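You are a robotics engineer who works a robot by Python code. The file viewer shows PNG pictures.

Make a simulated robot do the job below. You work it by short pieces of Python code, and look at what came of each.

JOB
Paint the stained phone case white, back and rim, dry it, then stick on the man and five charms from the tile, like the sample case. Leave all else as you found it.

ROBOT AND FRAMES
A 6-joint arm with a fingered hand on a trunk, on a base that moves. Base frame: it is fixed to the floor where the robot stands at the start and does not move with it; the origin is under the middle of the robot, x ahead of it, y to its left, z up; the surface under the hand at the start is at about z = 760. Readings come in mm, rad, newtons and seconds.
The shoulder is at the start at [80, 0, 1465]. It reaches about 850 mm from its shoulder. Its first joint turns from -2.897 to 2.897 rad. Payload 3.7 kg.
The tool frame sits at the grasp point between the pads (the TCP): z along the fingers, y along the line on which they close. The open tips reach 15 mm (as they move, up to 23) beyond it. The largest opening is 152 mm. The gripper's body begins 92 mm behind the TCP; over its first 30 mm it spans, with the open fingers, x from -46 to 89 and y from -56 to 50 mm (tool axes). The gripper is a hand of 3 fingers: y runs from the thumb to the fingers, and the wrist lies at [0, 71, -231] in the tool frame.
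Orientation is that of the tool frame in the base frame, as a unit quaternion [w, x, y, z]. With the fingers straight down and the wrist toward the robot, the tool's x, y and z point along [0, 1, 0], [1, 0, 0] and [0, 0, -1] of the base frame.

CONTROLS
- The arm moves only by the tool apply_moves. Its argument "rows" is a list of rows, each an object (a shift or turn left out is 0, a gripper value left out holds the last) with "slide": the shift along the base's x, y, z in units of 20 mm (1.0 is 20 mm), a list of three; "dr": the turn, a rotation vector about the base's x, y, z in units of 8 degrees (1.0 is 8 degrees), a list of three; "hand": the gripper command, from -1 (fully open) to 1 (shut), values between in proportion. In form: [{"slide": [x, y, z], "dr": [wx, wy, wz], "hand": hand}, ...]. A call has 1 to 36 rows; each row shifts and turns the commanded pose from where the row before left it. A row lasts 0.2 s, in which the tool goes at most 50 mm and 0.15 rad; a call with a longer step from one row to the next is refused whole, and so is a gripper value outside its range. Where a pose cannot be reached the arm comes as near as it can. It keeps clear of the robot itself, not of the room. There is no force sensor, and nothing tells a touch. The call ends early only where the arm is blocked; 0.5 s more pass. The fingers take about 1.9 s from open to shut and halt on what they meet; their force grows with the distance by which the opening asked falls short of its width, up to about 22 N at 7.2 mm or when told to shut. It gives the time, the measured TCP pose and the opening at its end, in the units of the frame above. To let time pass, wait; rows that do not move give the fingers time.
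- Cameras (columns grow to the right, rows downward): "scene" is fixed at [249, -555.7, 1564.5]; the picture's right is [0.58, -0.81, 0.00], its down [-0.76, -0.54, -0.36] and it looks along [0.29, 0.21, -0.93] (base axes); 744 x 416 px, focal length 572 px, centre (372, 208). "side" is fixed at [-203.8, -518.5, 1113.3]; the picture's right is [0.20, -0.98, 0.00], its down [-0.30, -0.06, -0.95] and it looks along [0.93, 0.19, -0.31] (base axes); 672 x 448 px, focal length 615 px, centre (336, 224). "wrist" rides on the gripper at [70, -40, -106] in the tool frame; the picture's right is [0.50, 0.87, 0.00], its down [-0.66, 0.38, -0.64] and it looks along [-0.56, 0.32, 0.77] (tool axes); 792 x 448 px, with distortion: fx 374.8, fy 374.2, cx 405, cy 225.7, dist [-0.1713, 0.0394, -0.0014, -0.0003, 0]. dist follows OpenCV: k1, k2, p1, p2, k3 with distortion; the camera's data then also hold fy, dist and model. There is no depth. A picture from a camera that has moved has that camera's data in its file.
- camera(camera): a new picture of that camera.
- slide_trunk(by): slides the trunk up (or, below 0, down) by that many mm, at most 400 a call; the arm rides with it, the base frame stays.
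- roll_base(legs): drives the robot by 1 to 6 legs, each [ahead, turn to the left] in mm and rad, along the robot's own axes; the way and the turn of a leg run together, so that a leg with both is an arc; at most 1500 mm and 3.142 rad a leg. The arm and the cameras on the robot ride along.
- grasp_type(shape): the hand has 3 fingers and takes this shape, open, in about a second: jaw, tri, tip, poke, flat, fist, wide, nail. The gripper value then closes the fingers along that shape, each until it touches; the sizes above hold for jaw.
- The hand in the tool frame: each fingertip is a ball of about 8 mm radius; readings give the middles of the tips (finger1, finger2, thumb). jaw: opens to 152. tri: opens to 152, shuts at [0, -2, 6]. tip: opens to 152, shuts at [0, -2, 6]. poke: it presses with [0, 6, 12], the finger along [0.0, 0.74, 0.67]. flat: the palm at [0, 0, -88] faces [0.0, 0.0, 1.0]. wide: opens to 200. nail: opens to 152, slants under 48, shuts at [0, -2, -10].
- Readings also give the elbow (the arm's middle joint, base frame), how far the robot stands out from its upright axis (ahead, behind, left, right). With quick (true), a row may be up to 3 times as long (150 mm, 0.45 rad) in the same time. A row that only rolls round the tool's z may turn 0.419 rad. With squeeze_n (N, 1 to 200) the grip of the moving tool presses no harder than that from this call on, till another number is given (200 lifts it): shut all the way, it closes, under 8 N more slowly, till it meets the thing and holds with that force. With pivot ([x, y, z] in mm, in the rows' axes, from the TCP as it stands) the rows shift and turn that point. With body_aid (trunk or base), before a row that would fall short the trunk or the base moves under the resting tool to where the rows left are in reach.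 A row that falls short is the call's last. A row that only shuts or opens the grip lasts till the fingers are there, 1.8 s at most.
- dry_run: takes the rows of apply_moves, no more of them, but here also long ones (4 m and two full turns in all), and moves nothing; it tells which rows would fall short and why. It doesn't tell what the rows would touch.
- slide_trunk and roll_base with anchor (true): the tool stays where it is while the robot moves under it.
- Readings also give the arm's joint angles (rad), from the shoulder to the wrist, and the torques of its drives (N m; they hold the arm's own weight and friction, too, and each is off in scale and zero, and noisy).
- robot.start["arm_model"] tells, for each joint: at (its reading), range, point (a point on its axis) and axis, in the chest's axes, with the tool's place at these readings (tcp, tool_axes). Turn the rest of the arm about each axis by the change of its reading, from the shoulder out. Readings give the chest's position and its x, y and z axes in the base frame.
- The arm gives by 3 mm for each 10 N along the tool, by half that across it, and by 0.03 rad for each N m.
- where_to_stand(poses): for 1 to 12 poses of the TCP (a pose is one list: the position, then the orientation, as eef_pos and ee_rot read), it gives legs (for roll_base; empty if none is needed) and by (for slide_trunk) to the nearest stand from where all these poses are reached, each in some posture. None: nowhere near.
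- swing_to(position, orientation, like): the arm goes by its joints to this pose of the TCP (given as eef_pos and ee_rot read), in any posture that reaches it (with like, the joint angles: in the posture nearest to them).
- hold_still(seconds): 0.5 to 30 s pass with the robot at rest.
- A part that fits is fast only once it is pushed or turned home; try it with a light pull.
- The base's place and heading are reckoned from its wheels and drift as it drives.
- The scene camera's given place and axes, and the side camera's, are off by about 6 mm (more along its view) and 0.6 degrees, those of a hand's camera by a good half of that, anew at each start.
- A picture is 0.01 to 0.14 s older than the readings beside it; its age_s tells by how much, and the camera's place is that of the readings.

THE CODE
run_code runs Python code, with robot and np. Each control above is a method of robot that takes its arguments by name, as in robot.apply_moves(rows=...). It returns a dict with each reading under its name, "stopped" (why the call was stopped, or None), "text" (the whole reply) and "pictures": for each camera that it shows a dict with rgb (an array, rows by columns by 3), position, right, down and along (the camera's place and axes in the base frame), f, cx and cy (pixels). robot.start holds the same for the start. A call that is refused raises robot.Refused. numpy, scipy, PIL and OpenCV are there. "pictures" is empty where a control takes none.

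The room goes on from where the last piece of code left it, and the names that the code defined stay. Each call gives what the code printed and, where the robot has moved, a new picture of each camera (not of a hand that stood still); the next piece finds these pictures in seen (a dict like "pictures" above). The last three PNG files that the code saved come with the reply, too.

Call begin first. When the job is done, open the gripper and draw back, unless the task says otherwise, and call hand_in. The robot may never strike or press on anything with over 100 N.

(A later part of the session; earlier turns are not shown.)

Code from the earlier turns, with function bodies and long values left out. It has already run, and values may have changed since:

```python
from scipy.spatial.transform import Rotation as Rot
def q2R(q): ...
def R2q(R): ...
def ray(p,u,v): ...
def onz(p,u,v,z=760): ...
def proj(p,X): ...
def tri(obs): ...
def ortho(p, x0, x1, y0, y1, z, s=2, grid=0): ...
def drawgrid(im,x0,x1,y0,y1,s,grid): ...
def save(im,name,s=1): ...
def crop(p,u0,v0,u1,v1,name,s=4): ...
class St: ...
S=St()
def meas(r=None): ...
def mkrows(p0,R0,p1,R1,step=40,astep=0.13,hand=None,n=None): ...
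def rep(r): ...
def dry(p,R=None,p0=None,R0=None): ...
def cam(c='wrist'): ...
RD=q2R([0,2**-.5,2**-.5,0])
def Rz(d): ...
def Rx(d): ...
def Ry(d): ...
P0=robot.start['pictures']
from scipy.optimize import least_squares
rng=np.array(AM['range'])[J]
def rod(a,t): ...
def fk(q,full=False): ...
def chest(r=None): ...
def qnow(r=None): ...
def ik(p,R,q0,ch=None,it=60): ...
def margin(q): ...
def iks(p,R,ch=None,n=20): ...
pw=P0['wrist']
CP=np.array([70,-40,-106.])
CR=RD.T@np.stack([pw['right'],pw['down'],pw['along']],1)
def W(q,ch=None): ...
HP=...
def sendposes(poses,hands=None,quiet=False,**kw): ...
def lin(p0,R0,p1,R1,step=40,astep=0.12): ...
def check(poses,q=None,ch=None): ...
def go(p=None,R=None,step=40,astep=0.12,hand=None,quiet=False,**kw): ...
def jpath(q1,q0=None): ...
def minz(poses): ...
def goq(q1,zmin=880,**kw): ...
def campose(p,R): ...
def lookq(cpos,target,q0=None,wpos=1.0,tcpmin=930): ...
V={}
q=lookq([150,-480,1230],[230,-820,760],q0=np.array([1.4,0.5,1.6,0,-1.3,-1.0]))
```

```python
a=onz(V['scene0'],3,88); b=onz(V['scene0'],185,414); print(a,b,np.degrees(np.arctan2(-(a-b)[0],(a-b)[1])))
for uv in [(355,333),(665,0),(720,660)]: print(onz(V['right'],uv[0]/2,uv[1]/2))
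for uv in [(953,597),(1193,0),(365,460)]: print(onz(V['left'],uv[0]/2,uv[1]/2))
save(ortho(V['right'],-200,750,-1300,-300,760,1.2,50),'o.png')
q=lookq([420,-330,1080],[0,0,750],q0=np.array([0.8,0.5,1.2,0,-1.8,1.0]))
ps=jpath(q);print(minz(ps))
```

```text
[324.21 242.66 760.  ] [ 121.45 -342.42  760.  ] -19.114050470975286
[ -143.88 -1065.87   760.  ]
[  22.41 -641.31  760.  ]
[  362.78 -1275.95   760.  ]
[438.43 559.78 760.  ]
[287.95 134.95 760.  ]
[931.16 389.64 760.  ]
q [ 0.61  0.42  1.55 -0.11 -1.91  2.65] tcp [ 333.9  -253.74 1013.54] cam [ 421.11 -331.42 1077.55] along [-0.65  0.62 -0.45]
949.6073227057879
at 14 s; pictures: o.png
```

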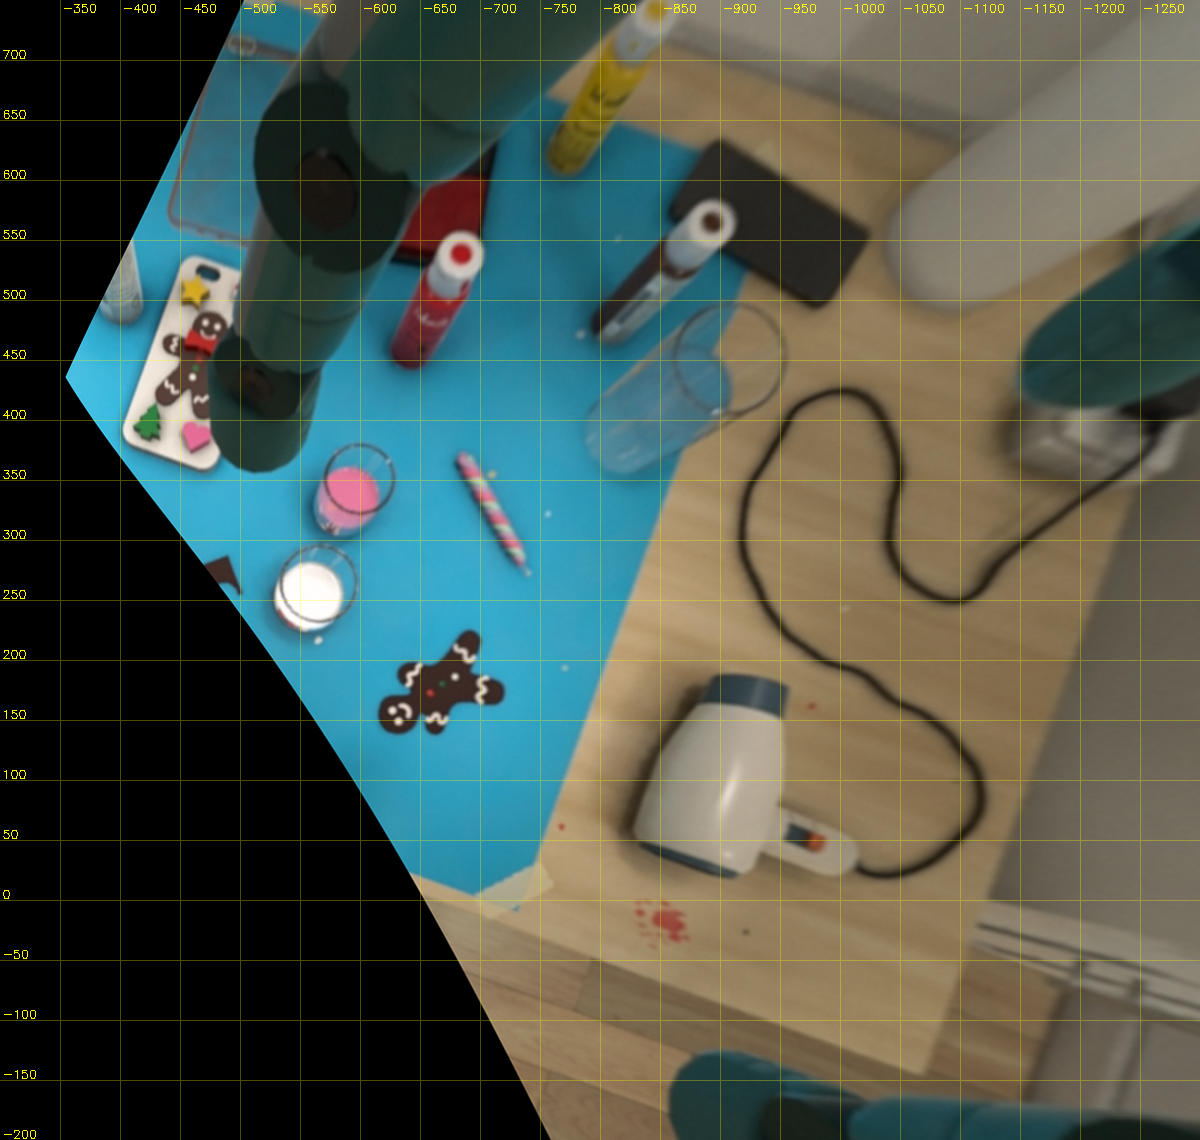

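```python
goq(q); V['body']=cam(); save(V['body'],'a.png',2); print(S.last['text'])
```

```text
t 21.7 pos [ 336.6 -253.3 1014.7] err [2.7  0.44 1.16] aerr [ 0.22 -0.17 -0.04] gap 151.8 stop None
t: 21.7
eef_pos: [336.6, -253.3, 1014.7]
ee_rot: [-0.26, -0.594, 0.728, 0.222]
finger_gap: 151.8
shape: jaw
fingertips: [[72.9, 42.1, 5.8], [-73.1, 42.1, 5.5], [0.1, -83.6, 5.5]]
joint angles: [0.604, 0.422, 0.0, 1.543, -0.108, -1.906, 2.656]
joint torques: [0.66, 12.26, -0.02, 4.82, -0.17, 0.0, -0.06]
elbow: [221.2, -97.4, 1169.9]
joints allow a turn about the tool's z of: [0.349, -0.349]
trunk travel left (down, up): [-825.0, 15.0]
robot x, y, heading: [-0.5, 0.1, 0.001]
stands out: [482.0, 268.0, 304.0, 358.0]
chest position: [1.1, 0.5, 1464.2]
chest axes: [[1.0, 0.0, -0.0001], [0.0, 1.0, 0.0], [0.0001, 0.0, 1.0]]
at 22 s; pictures: scene, wrist, side, a.png
```

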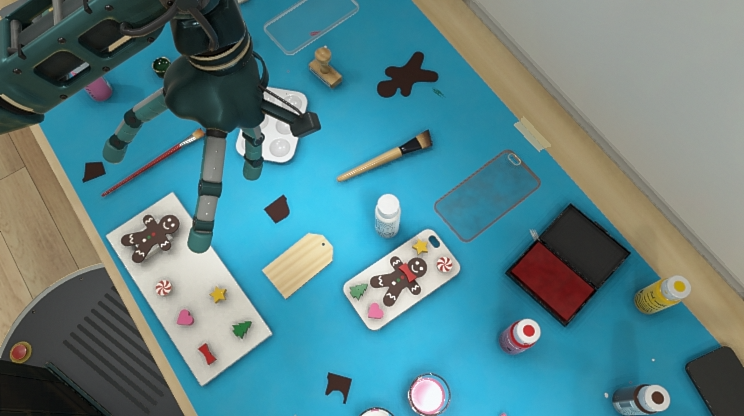

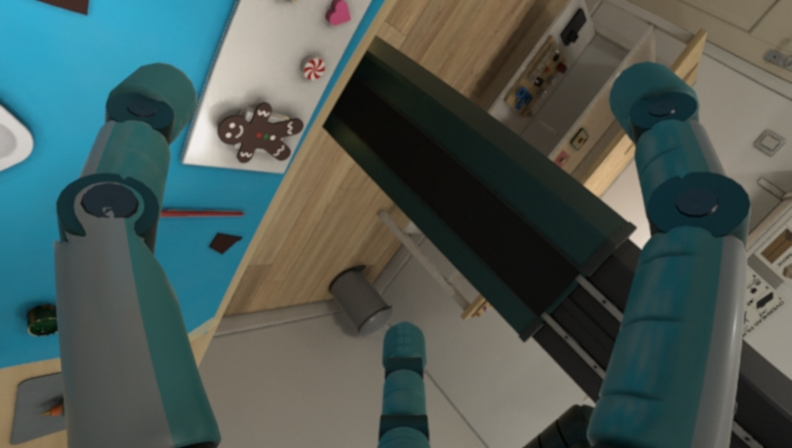

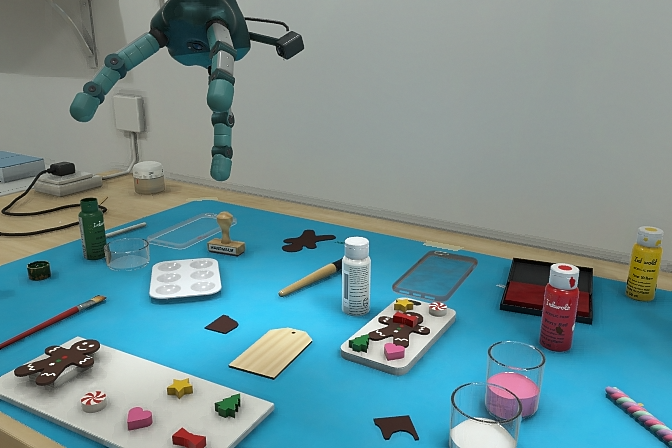

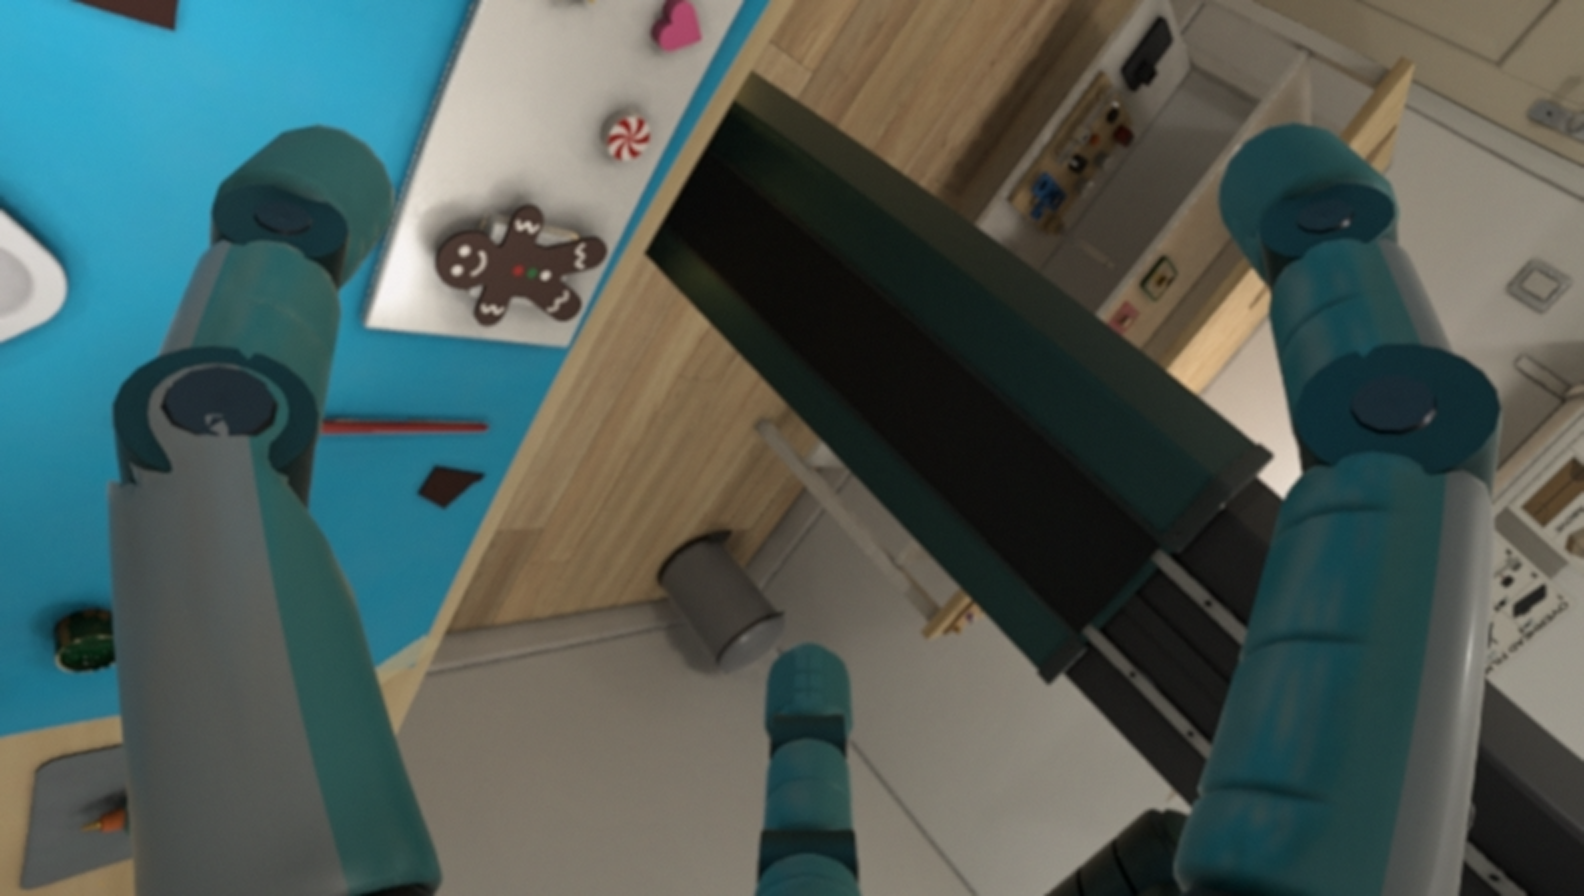

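```python
p=V['body']
for uv in [(650,255),(1050,680),(665,225),(1085,628),(715,135),(1155,548),(735,100),(1175,550),(752,72),(1270,455)]:
    o,d=ray(p,uv[0]/2,uv[1]/2); print(uv,[ (o+d*(x-o[0])/d[0]).round(0) for x in (0,-50,-100)])
p=V['scene0']
for uv in [(47,364),(130,414),(0,358)]:
    print(uv,[onz(p,*uv,z).round(0) for z in (250,500,750,1000)])
for uv in [(0,350),(50,280),(100,265)]:
    print(uv,[onz(p,*uv,z).round(0) for z in (150,250)])
print(robot.where_to_stand(poses=[[700,-520,800]+R2q(Rz(70)@RD),[250,-550,900]+R2q(Rz(70)@RD)]))
```

```text
(650, 255) [array([  0.,  53., 499.]), array([-50.,  98., 430.]), array([-100.,  144.,  362.])]
(1050, 680) [array([   0.,   55., 1060.]), array([ -50.,  101., 1058.]), array([-100.,  146., 1055.])]
(665, 225) [array([  0.,  10., 512.]), array([-50.,  51., 445.]), array([-100.,   91.,  378.])]
(1085, 628) [array([   0.,   -1., 1052.]), array([ -50.,   38., 1049.]), array([-100.,   77., 1046.])]
(715, 135) [array([   0., -104.,  551.]), array([-50., -77., 489.]), array([-100.,  -50.,  427.])]
(1155, 548) [array([   0.,  -83., 1050.]), array([ -50.,  -54., 1046.]), array([-100.,  -24., 1043.])]
(735, 100) [array([  -0., -142.,  565.]), array([ -50., -120.,  504.]), array([-100.,  -98.,  443.])]
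(1175, 550) [array([   0.,  -91., 1059.]), array([ -50.,  -63., 1057.]), array([-100.,  -35., 1054.])]
(752, 72) [array([   0., -171.,  576.]), array([ -50., -153.,  516.]), array([-100., -134.,  457.])]
(1270, 455) [array([   0., -174., 1062.]), array([ -50., -156., 1060.]), array([-100., -138., 1059.])]
(47, 364) [array([-60., 115., 250.]), array([ -1., -13., 500.]), array([  58., -140.,  750.]), array([ 116., -268., 1000.])]
(130, 414) [array([ -28., -110.,  250.]), array([  24., -195.,  500.]), array([  77., -280.,  750.]), array([ 130., -364., 1000.])]
(0, 358) [array([-112.,  210.,  250.]), array([-43.,  64., 500.]), array([ 26., -81., 750.]), array([  94., -227., 1000.])]
(0, 350) [array([-126.,  283.,  150.]), array([-100.,  224.,  250.])]
(50, 280) [array([ 65., 314., 150.]), array([ 78., 252., 250.])]
(100, 265) [array([166., 239., 150.]), array([172., 183., 250.])]
{'stopped': None, 'text': 'legs: [[0.0, -0.588], [270.4, 0.0], [0.0, 0.326]]\nby: -200.0', 'legs': [[0.0, -0.588], [270.4, 0.0], [0.0, 0.326]], 'by': -200.0, 'pictures': {}}
at 22 s; pictures: scene, wrist, side
```

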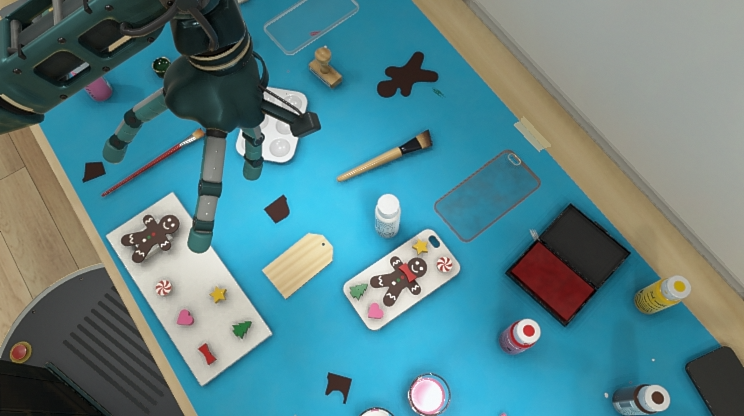

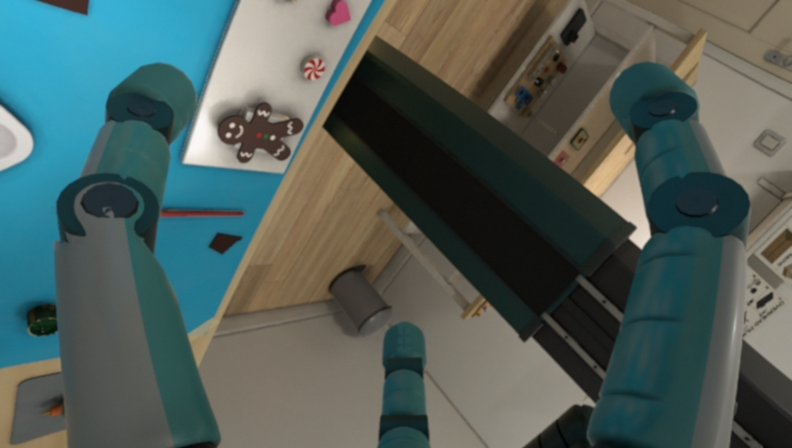

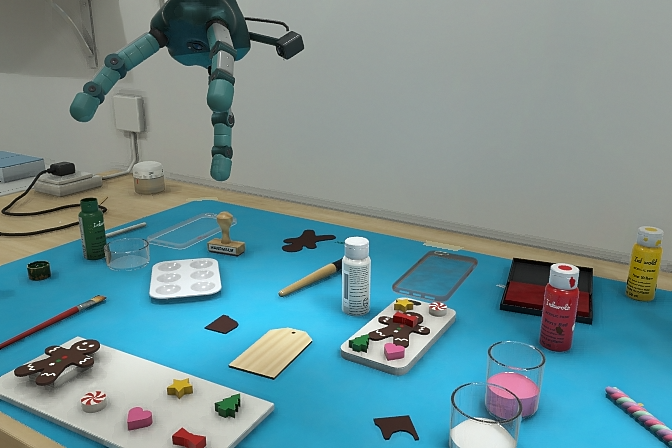

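```python
TA=-19.1; RT=Rz(TA)
def T(u,v,z=0): return RT@np.array([u,v,z],float)
def toT(p): return RT.T@np.array(p,float)
def stand(u,v,z,h=TA): return T(u,v,z),Rz(h)
def Rbrush(az,pitch):
    # brush along tool -x; fingers' horizontal heading az (base deg); pitch = brush angle below horizontal
    a=np.radians(az);t=np.radians(pitch);h=np.array([np.cos(a),np.sin(a),0]);k=np.array([0,0,1.])
    z=h*np.sin(t)-k*np.cos(t); x=h*np.cos(t)+k*np.sin(t)
    return np.stack([x,np.cross(z,x),z],1)
def best(p,R,ch):
    s=iks(p,R,ch,n=5); s=[q for q in s if abs(q[0])<2.0]
    if not s: return None
    return max(s,key=margin)
for st in [(110,-230,1300),(110,-230,1400),(170,-230,1300),(170,-230,1400)]:
    ch=stand(*st); print(st)
    print(' brush',best([580,-338,775],Rz(63)@RD,ch))
    for az in [-110,-80,-50,-20]:
        R=Rbrush(az,80)
        print(' az',az,'case far',best(np.array([700,-540,770])+R[:,0]*110,R,ch),'near',best(np.array([550,-450,770])+R[:,0]*110,R,ch),'dip',best(np.array([250,-553,770])+R[:,0]*110,R,ch),best(np.array([250,-553,850])+R[:,0]*110,R,ch))
```

```text
(110, -230, 1300)
 brush [-0.34  0.72  0.76 -0.62 -1.79 -1.13]
 az -110 case far None near None dip [ 0.01 -0.39  1.9   1.69  0.87  0.09] [ 0.01 -0.41  2.21 -1.22 -0.94  2.86]
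 az -80 case far None near [-0.4   0.14  1.38  1.71  0.76  0.05] dip [ 0.78 -0.59  1.99  1.63 -0.42 -0.01] [ 0.78 -0.63  2.31  1.05 -0.49  0.63]
 az -50 case far [ 0.01  0.47  0.87  2.06 -0.2  -0.41] near [-0.12 -0.09  1.65  0.39 -0.13  1.29] dip [ 1.5  -0.38  1.89  1.43 -1.65  0.04] [ 1.5  -0.39  2.2   1.46 -1.69  0.34]
 az -20 case far [ 0.26  0.59  0.66  1.64 -0.95 -0.19] near [ 0.3  -0.05  1.6   1.42 -0.99  0.18] dip None None
(110, -230, 1400)
 brush None
 az -110 case far None near None dip [ 0.01 -0.28  1.41  1.37  0.88  0.58] [ 0.01 -0.38  1.81  1.62  0.86  0.19]
 az -80 case far None near [-0.4   0.31  0.72  1.2   0.82  0.75] dip [ 0.78 -0.46  1.51  2.26 -0.55 -0.71] [ 0.78 -0.57  1.9   1.78 -0.43 -0.17]
 az -50 case far None near [-0.12  0.02  1.12 -0.17  0.3   1.84] dip [ 1.5  -0.27  1.4   1.41 -1.6  -0.34] [ 1.5  -0.37  1.8   1.43 -1.64 -0.04]
 az -20 case far None near [ 0.3   0.07  1.06  1.71 -0.99 -0.33] dip None None
(170, -230, 1300)
 brush [-0.39  0.48  1.2  -0.65 -1.98 -1.22]
 az -110 case far None near None dip None [ 0.02 -0.6   2.3  -1.29 -0.9   2.98]
 az -80 case far [-0.22  0.48  0.85  1.45  0.58  0.35] near [-0.48 -0.03  1.58  1.73  0.84  0.02] dip [ 1.5  -0.67  2.02  1.53 -1.13 -0.07] [ 1.5  -0.72  2.34  1.4  -1.16  0.22]
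 az -50 case far [ 0.01  0.24  1.24  1.33 -0.18  0.33] near [-0.15 -0.27  1.81  0.15 -0.1   1.54] dip [ 1.85 -0.36  1.87  1.4  -2.   -0.01] None
 az -20 case far [ 0.3   0.33  1.11  1.5  -0.98  0.04] near [ 0.38 -0.21  1.76  1.43 -1.07  0.16] dip None None
(170, -230, 1400)
 brush [-0.39  0.61  0.55 -0.59 -1.56 -0.92]
 az -110 case far None near None dip [ 0.02 -0.44  1.5   1.32  0.89  0.66] [ 0.02 -0.55  1.89  1.55  0.85  0.29]
 az -80 case far None near [-0.48  0.09  1.03  1.35  0.85  0.59] dip [ 1.5  -0.52  1.53  1.68 -1.14 -0.44] [ 1.5  -0.65  1.93  1.56 -1.13 -0.14]
 az -50 case far None near [-0.15 -0.16  1.31 -0.05  0.29  1.73] dip [ 1.85 -0.25  1.38  1.24 -1.91 -0.41] [ 1.85 -0.35  1.79  1.36 -1.99 -0.09]
 az -20 case far None near [ 0.38 -0.1   1.26  1.65 -1.06 -0.29] dip None None
at 22 s; pictures: none, as the robot has not moved
```

```python
q=lookq(T(40,-420,1100),T(330,-330,250),q0=np.array([1.6,0.2,1.6,0,-1.5,2.0]),tcpmin=900)
ps=jpath(q);print(minz(ps))
q2=lookq(T(40,-420,1100),T(330,-330,250),q0=np.array([1.6,0.2,1.6,0,-1.5,-2.0]),tcpmin=900)
ps=jpath(q2);print(minz(ps))
```

```text
q [ 1.98 -0.04  1.92  0.45 -0.9   2.47] tcp [ -47.81 -406.18  977.6 ] cam [ -99.68 -410.53 1100.19] along [ 0.42  0.07 -0.9 ]
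924.1810131074473
q [ 1.64  0.35  1.51 -0.66 -1.46 -2.53] tcp [ -46.74 -415.05  977.7 ] cam [ -99.64 -409.79 1099.8 ] along [ 0.44 -0.05 -0.9 ]
943.3274251815351
at 22 s; pictures: none, as the robot has not moved
```

```python
goq(q); V['under']=cam(); save(V['under'],'a.png',2)
p=V['under']
```

```text
t 25.4 pos [ -46.  -406.1  976.9] err [ 1.81  0.08 -0.7 ] aerr [ 0.03 -0.3   0.16] gap 151.8 stop None
at 25 s; pictures: scene, wrist, side, a.png
```

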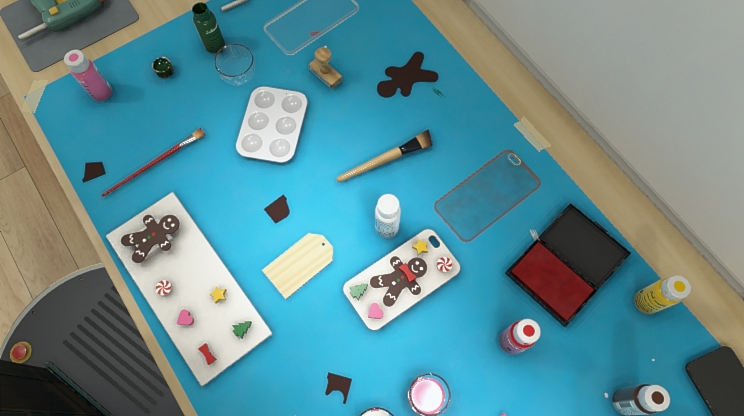

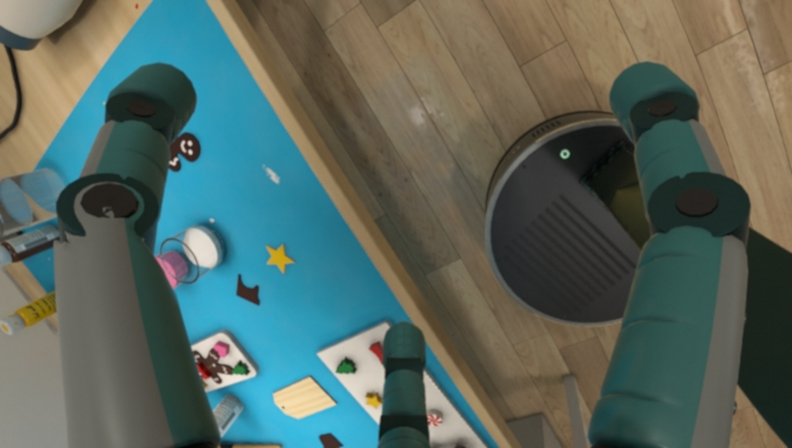

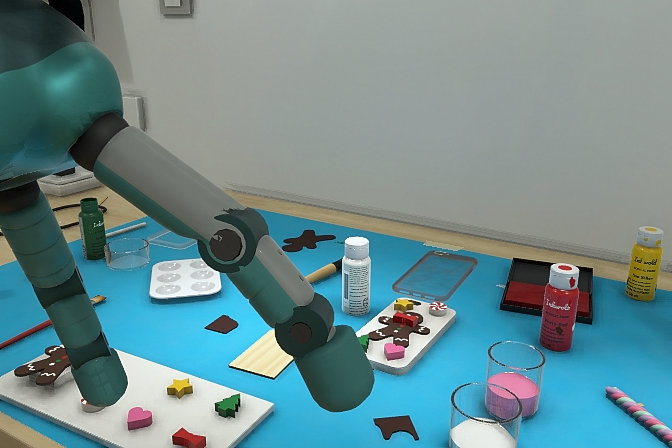

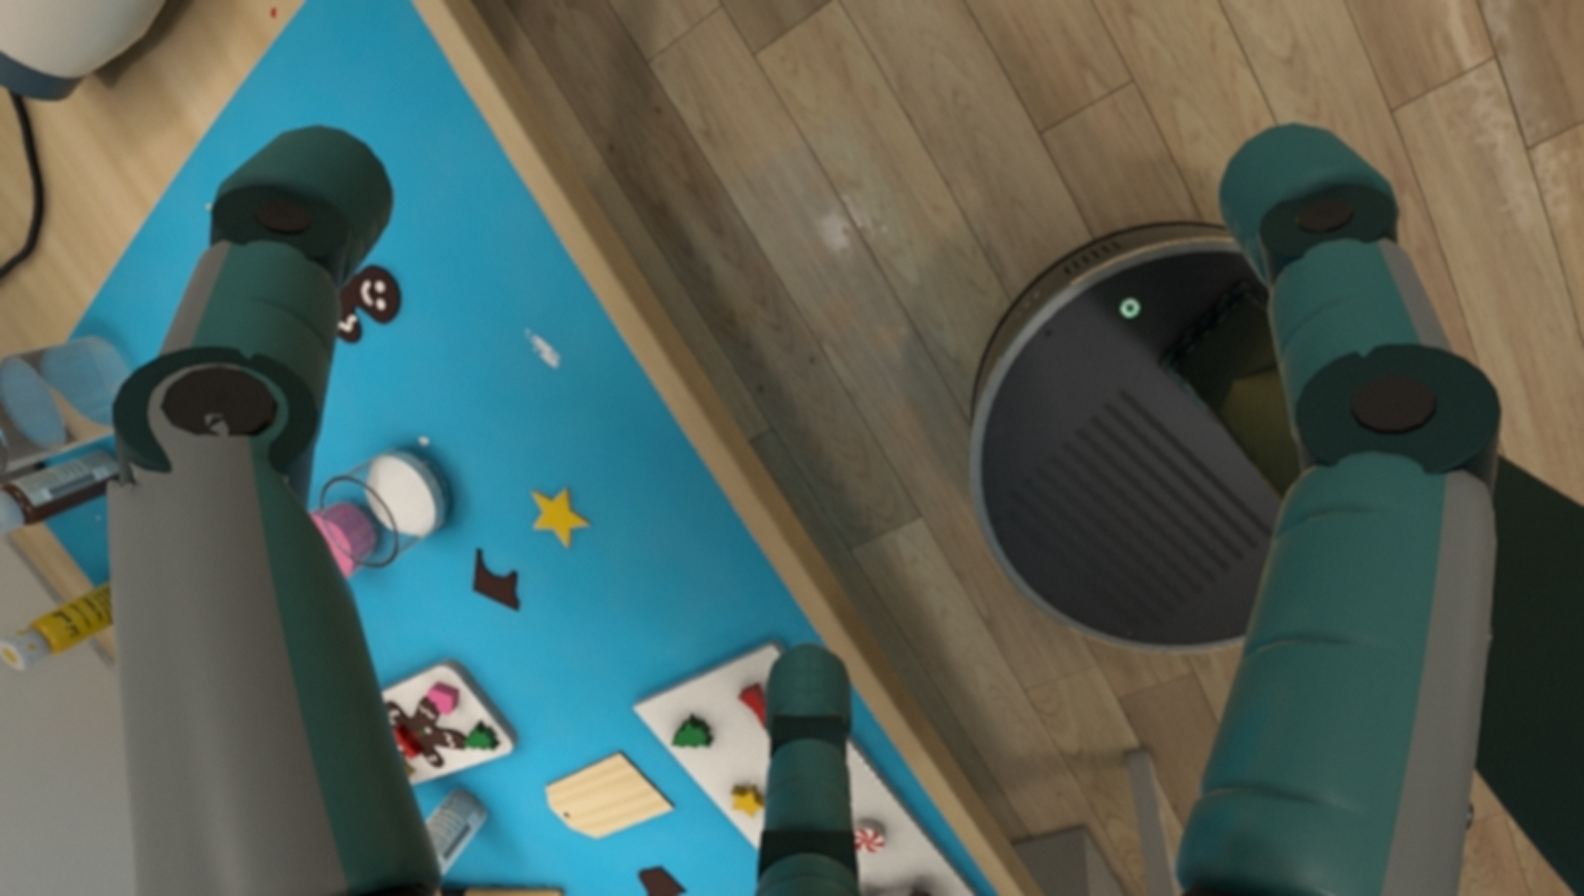

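```python
qt=np.array([-0.3,0.3,1.9,0.2,-1.5,2.4]); print(W(qt)[0])
goq(qt)
def sync(r):
    S.last=r; S.p,S.R=meas(r)
    print(r['text'])
h=np.radians(TA-62.4)
r=robot.roll_base(legs=[[0,h],[259,0],[0,np.radians(62.4)]]); sync(r)
print(toT([*r['robot x, y, heading'][:2],0]))
```

```text
[ 526.62  120.6  1053.17]
t 31.7 pos [ 526.7  121.  1052.6] err [ 0.08  0.4  -0.57] aerr [-0.21  0.32 -0.08] gap 151.8 stop None
t: 40.0
eef_pos: [562.8, -328.4, 1054.1]
ee_rot: [0.089, 0.879, -0.448, 0.135]
finger_gap: 151.8
shape: jaw
fingertips: [[72.9, 42.1, 5.8], [-73.1, 42.1, 5.5], [0.1, -83.6, 5.5]]
joint angles: [-0.304, 0.304, 0.0, 1.892, 0.195, -1.497, 2.402]
joint torques: [0.55, 10.85, -0.06, 5.12, 0.07, 0.65, -0.11]
elbow: [237.9, -294.2, 1151.5]
trunk travel left (down, up): [-825.0, 15.0]
robot x, y, heading: [25.5, -258.0, -0.353]
stands out: [604.0, 268.0, 304.0, 304.0]
chest position: [26.0, -258.4, 1464.9]
chest axes: [[0.938, -0.3465, -0.0001], [0.3465, 0.938, 0.0002], [0.0, -0.0003, 1.0]]
[ 108.52 -235.45    0.  ]
at 40 s; pictures: scene, wrist, side
```

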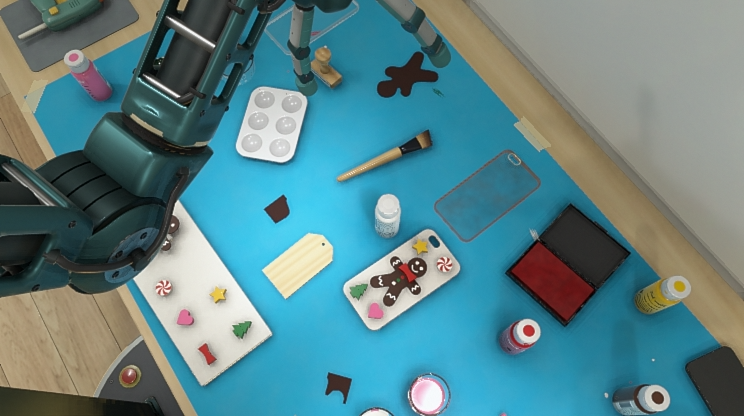

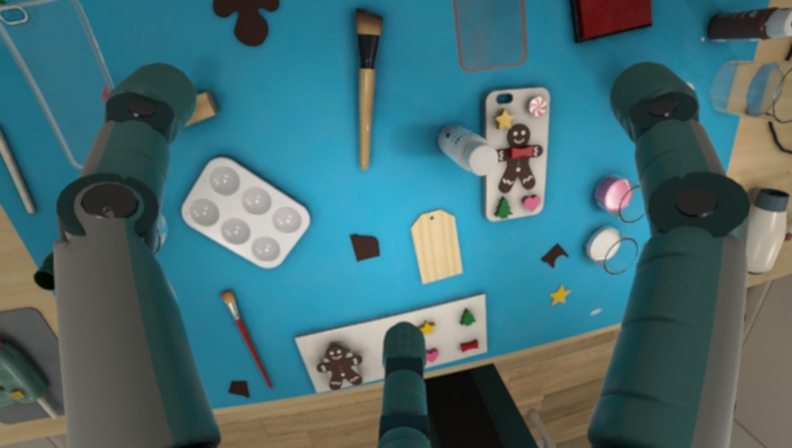

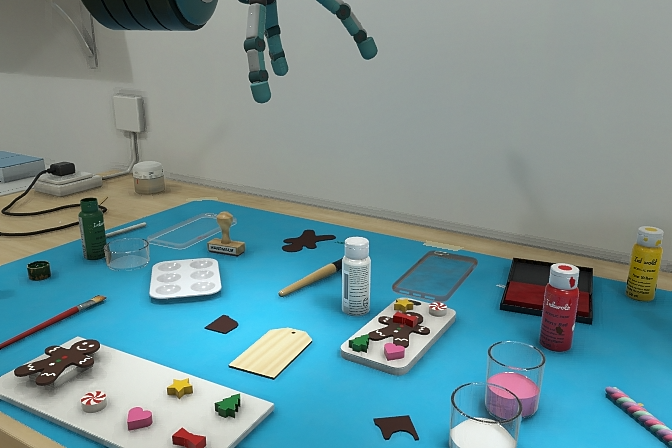

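```python
r=robot.roll_base(legs=[[35,0]]); S.last=r
r=robot.slide_trunk(by=-130); sync(r)
V['m0']=cam(); V['scene1']=cam('scene'); V['side1']=cam('side')
for k in ['scene1','side1']: print({a:b for a,b in V[k].items() if a!='rgb'})
q=lookq([600,-500,1000],[625,-505,765],tcpmin=875)
print(minz(jpath(q)))
```

```text
t: 43.6
eef_pos: [594.9, -338.6, 924.1]
ee_rot: [0.089, 0.879, -0.448, 0.135]
finger_gap: 151.8
shape: jaw
fingertips: [[72.9, 42.1, 5.8], [-73.1, 42.1, 5.5], [0.1, -83.6, 5.5]]
joint angles: [-0.304, 0.305, 0.0, 1.89, 0.197, -1.496, 2.402]
joint torques: [0.51, 10.69, -0.08, 4.83, 0.02, 0.74, -0.14]
elbow: [269.5, -305.9, 1022.8]
trunk travel left (down, up): [-695.0, 145.0]
robot x, y, heading: [55.1, -268.8, -0.355]
stands out: [604.0, 268.0, 304.0, 304.0]
chest position: [57.1, -270.0, 1336.1]
chest axes: [[0.9381, -0.3464, 0.0001], [0.3464, 0.9381, 0.0], [-0.0001, 0.0, 1.0]]
{'position': array([ 249. , -555.8, 1564.5]), 'right': array([ 0.58, -0.81,  0.  ]), 'down': array([-0.76, -0.54, -0.36]), 'along': array([ 0.29,  0.21, -0.93]), 'f': 571.5, 'cx': 372.0, 'cy': 208.0, 'age_s': 0.059}
{'position': array([-203.8, -518.5, 1113.3]), 'right': array([ 0.2 , -0.98,  0.  ]), 'down': array([-0.3 , -0.06, -0.95]), 'along': array([ 0.93,  0.19, -0.31]), 'f': 615.4, 'cx': 336.0, 'cy': 224.0, 'age_s': 0.073}
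q [-0.1   0.23  1.81 -0.25 -0.94  2.9 ] tcp [ 609.66 -502.    930.99] cam [ 603.17 -517.01 1063.16] along [ 0.03  0.16 -0.99]
872.9797166693933
at 44 s; pictures: scene, wrist, side
```

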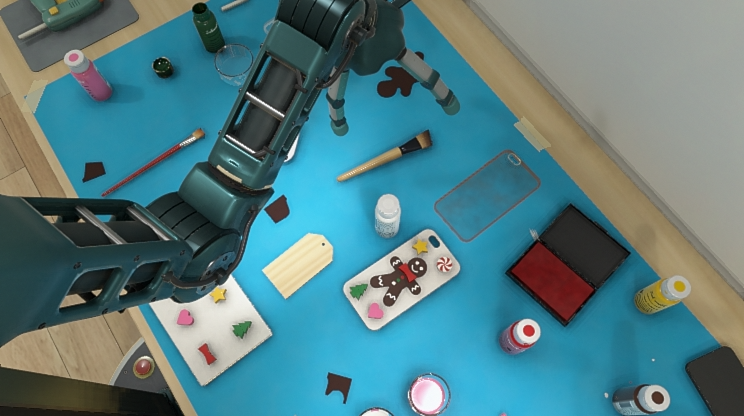

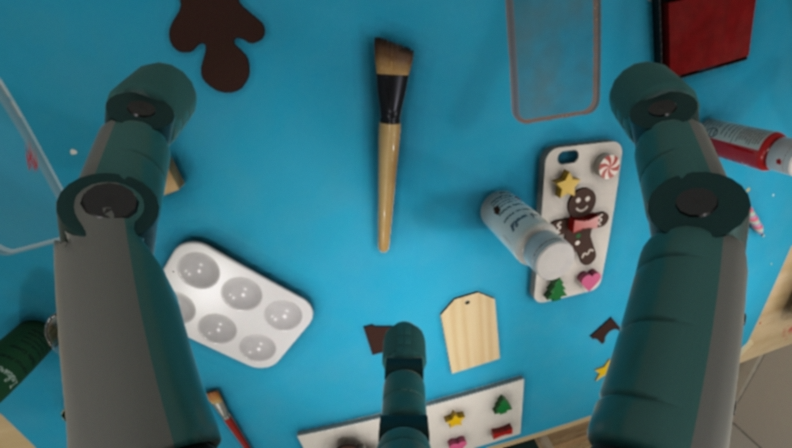

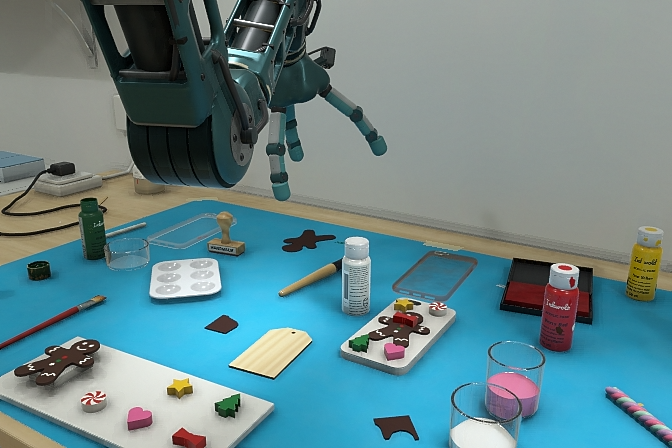

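```python
sc,sd=V['scene0'],V['side0']
for n,a,b in [('white',(388,202),(357,241)),('red',(528,331),(564,268)),('yellow',(679,287),(650,229)),('green',(200,8),(89,200)),('stamp',(323,53),(226,216)),('pinkglass',(430,394.5),(516,355)),('star',(218,294.5),(180,385)),('heart',(185,317.5),(139,414.5)),('candy',(163,287.5),(93.5,398)),('taghole',(323.5,244.5),(293,332.5)),('tilecorner',(271.5,334.5),(274,403))]:
    print(n,tri([(sc,*a),(sd,*b)]))
print('whiteglass',tri([(V['right'],534,57.5),(sd,486,402),(V['under'],180,260.5)]))
print('water',tri([(V['right'],484,272),(V['right'],484,272.1),(sd,486,402)])[0], onz(V['right'],487,237))
print('brown',tri([(sc,658,397),(V['right'],535,297.5)]))
```

```text
white (array([ 490.94, -404.3 ,  860.17]), [3.7754505066951474, 4.136226792303035])
red (array([ 451.58, -639.47,  860.96]), [5.117250079410933, 5.849989820384857])
yellow (array([ 608.06, -765.24,  863.05]), [5.626789610409472, 5.572204320646537])
green (array([585.87,  16.05, 859.39]), [4.678649419682453, 4.775579539506326])
stamp (array([ 646.58, -173.41,  828.78]), [3.7389043107798083, 3.7361695054171133])
pinkglass (array([ 324.71, -584.62,  819.84]), [4.936336270874985, 6.6827682435028875])
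star (array([ 266.28, -274.14,  782.93]), [4.467164433346759, 6.4686686264898])
heart (array([ 215.83, -258.76,  782.85]), [4.309714631232462, 6.64423862753743])
candy (array([ 228.99, -206.02,  783.76]), [4.2584121433749305, 6.42679718920185])
taghole (array([ 412.22, -345.49,  770.34]), [4.6404316806126005, 5.825198424838804])
tilecorner (array([ 267.43, -367.25,  775.33]), [4.599258703228097, 6.740366702316833])
whiteglass (array([ 248.81, -552.23,  815.5 ]), [1.174923517832977, 2.567011276598709, 1.2014299056092195])
water [ 241.97 -619.61  975.08] [ 397.84 -829.4   760.  ]
brown (array([ 474.67, -805.55,  860.18]), [2.7789547920964095, 2.0477127117852736])
at 44 s; pictures: none, as the robot has not moved
```

```python
OB={'white':(491,-404,19,863),'red':(452,-640,19,863),'yellow':(608,-765,19,865),'brown':(475,-806,19,863),'green':(586,16,19,862),'pinkb':(415,105,19,863),
'stamp':(650,-173,35,830),'pinkg':(325,-585,31,822),'whiteg':(249,-552,33,820),'water':(398,-829,42,865),'dish':(580,-40,38,795),'roll':(545,-1095,62,1020),
'samp1':(400,-452,42,790),'samp2':(445,-470,42,790),'samp3':(490,-488,42,790),'ink1':(560,-650,66,780),'ink2':(630,-665,66,780),'dryer':(95,-875,85,835)}
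def handspheres(r=None,tips=None):
    tips=np.array((r or S.last)['fingertips'] if tips is None else tips,float)
    L=[]
    kn=np.array([[33,19,-88],[-33,19,-88],[0,-38,-88.]])
    for t,k in zip(tips,kn):
        d=np.r_[k[:2]/38,0]; rt=t[:2]@d[:2]; bul=max(0,(84-rt))/76*20
        for s in np.linspace(0,1,7): L.append(np.r_[t+(k-t)*s+d*bul*4*s*(1-s),9+4*min(1,s*3)])
    L+=[[0,0,-118,56],[0,20,-160,48],[0,45,-200,45],[0,71,-231,48],[82,-47,-116,24],[62,-36,-125,18]]
    return np.array(L,float)
def clear(p,R,q=None,ch=None,sph=None,skip=(),table=True):
    sph=handspheres() if sph is None else sph
    C=p+sph[:,:3]@R.T; rr=sph[:,3].copy()
    if q is not None:
        cp,cR=ch or chest(); _,_,P,A=fk(q,True); P=cp+P@cR.T
        ex=[P[2]+(P[4]-P[2])*s for s in np.linspace(0,1,5)]+[(P[1]+P[2])/2]
        C=np.vstack([C,ex]); rr=np.r_[rr,[80,70,65,62,66,75]]
    out=[]
    for n,(x,y,r,t) in OB.items():
        if n in skip: continue
        dh=np.maximum(0,np.hypot(C[:,0]-x,C[:,1]-y)-r); dv=np.maximum(0,C[:,2]-t)
        d=np.hypot(dh,dv)-rr; out.append((round(float(d.min()),1),n,int(d.argmin())))
    if table:
        d=C[:,2]-rr-760; out.append((round(float(d.min()),1),'table',int(d.argmin())))
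    d=950-(C@RT)[:,0]-rr; out.append((round(float(d.min()),1),'wall',int(d.argmin())))
    return min(out)
def pclear(poses,q=None,**kw):
    q=qnow() if q is None else q; o=[]
    if 'sph' not in kw: kw['sph']=handspheres()
    for p,R in poses:
        q,e=ik(p,R,q,kw.get('ch')); o.append(clear(p,R,q,**kw))
    return min(o)
def goq(q1,cmin=12,sph=None,**kw):
    ps=jpath(q1); c=pclear(ps,**({} if sph is None else {'sph':sph}))
    if c[0]<cmin: raise RuntimeError(f'clearance {c}')
    return sendposes(ps,**kw)
def shot(name=None):
    r=robot.camera(camera='wrist'); p=r['pictures']['wrist']; 
    p=dict(p); C=np.stack([p['right'],p['down'],p['along']],1)
    p['TR']=C@CR.T; p['Tp']=np.array(p['position'])-p['TR']@CP; p['cmd']=(S.p.copy(),S.R.copy())
    if 'eef_pos' in r: p['meas']=meas(r)
    if name: V[name]=p
    return p
shot('c0'); print(V['c0'].keys())
print(pclear(jpath(q)))
goq(q); shot('c1'); save(V['c1'],'a.png',2)
```

```text
dict_keys(['position', 'right', 'down', 'along', 'f', 'cx', 'cy', 'fy', 'dist', 'model', 'age_s', 'rgb', 'TR', 'Tp', 'cmd'])
(51.9, 'white', 7)
t 45.8 pos [ 607.4 -502.8  930.3] err [-2.26 -0.8  -0.69] aerr [-0.12 -0.05  0.31] gap 151.8 stop None
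at 46 s; pictures: scene, wrist, side, a.png
```

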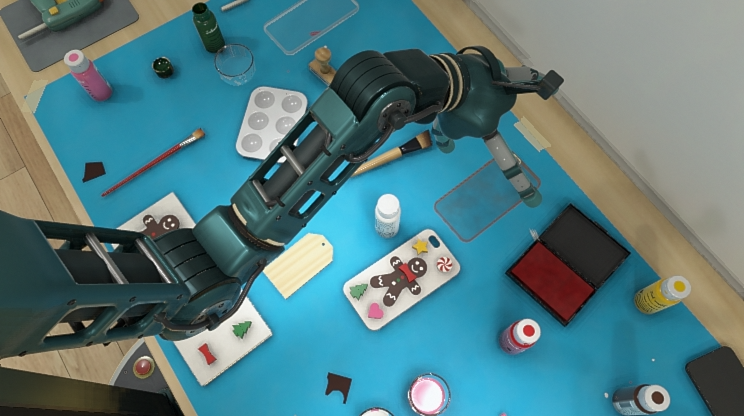

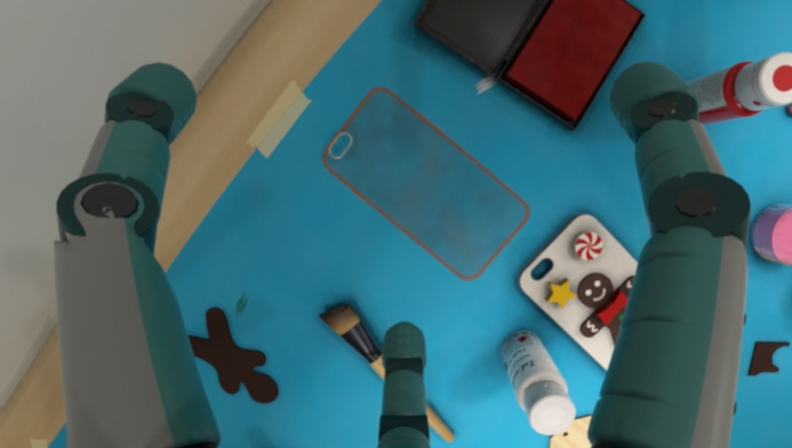

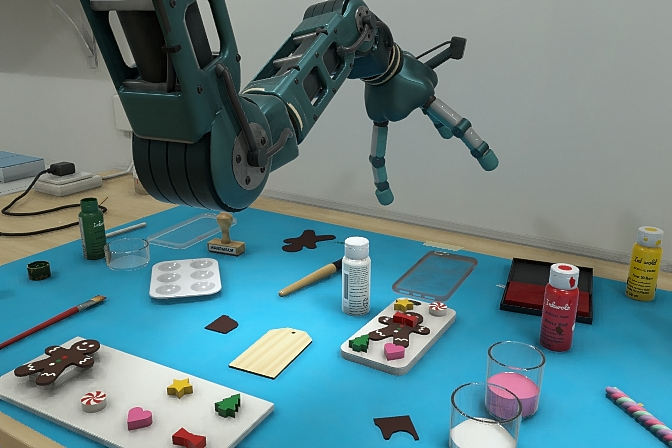

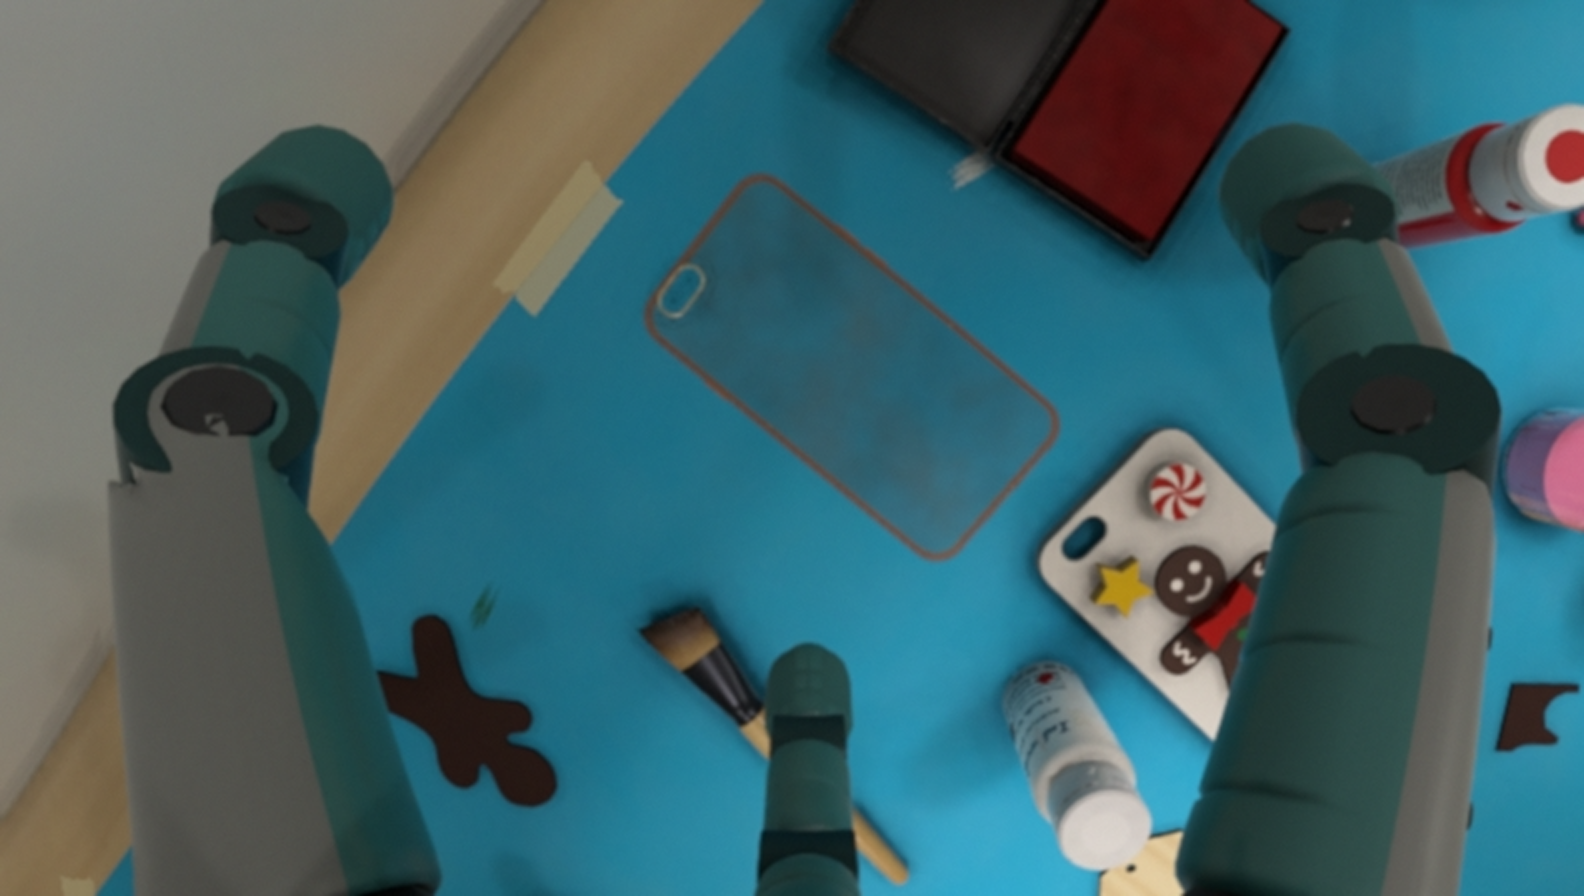

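```python
def lookq(cpos,target,q0=None,wpos=1.0,cmin=25,up=None,pix=(0,-0.12)):
    q0=qnow() if q0 is None else np.array(q0,float)
    cpos=np.array(cpos,float);target=np.array(target,float); sph=handspheres()
    dd=np.array([pix[0],pix[1],1.]);dd/=np.linalg.norm(dd)
    def f(q):
        p,R=W(q);c,C=campose(p,R); d=C.T@(target-c); d/=np.linalg.norm(d)
        return np.r_[(c-cpos)/100*wpos,(d-dd)*10,(q-q0)*0.1,max(0,cmin-clear(p,R,q,sph=sph)[0])/10]
    r=least_squares(f,np.clip(q0,rng[:,0]+0.11,rng[:,1]-0.11),bounds=(rng[:,0]+0.1,rng[:,1]-0.1),diff_step=1e-2,max_nfev=60)
    p,R=W(r.x); c,C=campose(p,R)
    print('q',r.x,'tcp',p,'cam',c,'along',C[:,2],clear(p,R,r.x))
    return r.x
q=lookq([450,-475,1010],[445,-470,775],q0=[0.1,-0.2,2.1,0,-1.0,2.7])
goq(q); shot('c2'); save(V['c2'],'a.png',2)
q=lookq([580,-400,1020],[520,-450,765],q0=[-0.3,0.1,1.9,0.5,-1.2,2.0])
goq(q); shot('c3'); save(V['c3'],'b.png',2)
```

```text
q [-0.02 -0.28  2.21 -0.04 -0.86  2.64] tcp [ 443.08 -463.79  877.52] cam [ 450.11 -475.13 1010.02] along [-0.08  0.13 -0.99] (30.4, 'samp1', 7)
Traceback (most recent call last):
  File "code17", line 14, in <module>
    goq(q); shot('c2'); save(V['c2'],'a.png',2)
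    ~~~^^^
  File "code16", line 38, in goq
    if c[0]<cmin: raise RuntimeError(f'clearance {c}')
                  ^^^^^^^^^^^^^^^^^^^^^^^^^^^^^^^^^^^^
RuntimeError: clearance (-9.3, 'white', 8)
at 46 s; pictures: none, as the robot has not moved
```

```python
def segclear(qa,qb,sph,skip=()):
    n=max(2,int(np.abs(qb-qa).max()/0.04)); m=1e9
    for i in range(1,n+1):
        q=qa+(qb-qa)*i/n; p,R=W(q); m=min(m,clear(p,R,q,sph=sph,skip=skip)[0])
        if m<-20: break
    return m
def plan(q1,cmin=18,sph=None,q0=None,skip=()):
    q0=qnow() if q0 is None else q0; sph=handspheres() if sph is None else sph
    if segclear(q0,q1,sph,skip)>=cmin: return [q1]
    rs=np.random.RandomState(1); c=[]
    for k in range(400):
        qm=np.clip((q0+q1)/2+rs.randn(6)*np.array([.15,.25,.3,.15,.15,.1])*(0.5+k/200),rng[:,0]+0.08,rng[:,1]-0.08)
        if segclear(q0,qm,sph,skip)>=cmin and segclear(qm,q1,sph,skip)>=cmin:
            c.append((np.linalg.norm(qm-q0)+np.linalg.norm(q1-qm),k,qm))
            if len(c)>=4: break
    if not c: raise RuntimeError('no plan')
    return [min(c)[2],q1]
def goq(q1,cmin=18,sph=None,skip=(),**kw):
    qs=plan(q1,cmin,sph,skip=skip); ps=[];q0=qnow()
    for q in qs: ps+=jpath(q,q0); q0=q
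    return sendposes(ps,**kw)
goq(q); shot('c2'); save(V['c2'],'a.png',2)
q=lookq([580,-400,1020],[520,-450,765],q0=[-0.3,0.1,1.9,0.5,-1.2,2.0])
goq(q); shot('c3'); save(V['c3'],'b.png',2)
```

```text
t 47.9 pos [ 441.7 -464.4  877.9] err [-1.38 -0.61  0.38] aerr [ 0.01  0.14 -0.05] gap 151.8 stop None
q [-0.09  0.04  2.21  0.34 -1.41  2.05] tcp [ 535.58 -410.88  940.25] cam [ 564.13 -390.01 1068.65] along [-0.26 -0.14 -0.96] (24.3, 'white', 7)
t 49.8 pos [ 536.9 -410.   938.4] err [ 1.32  0.88 -1.85] aerr [-0.29  0.1   0.11] gap 151.8 stop None
at 50 s; pictures: scene, wrist, side, a.png, b.png
```

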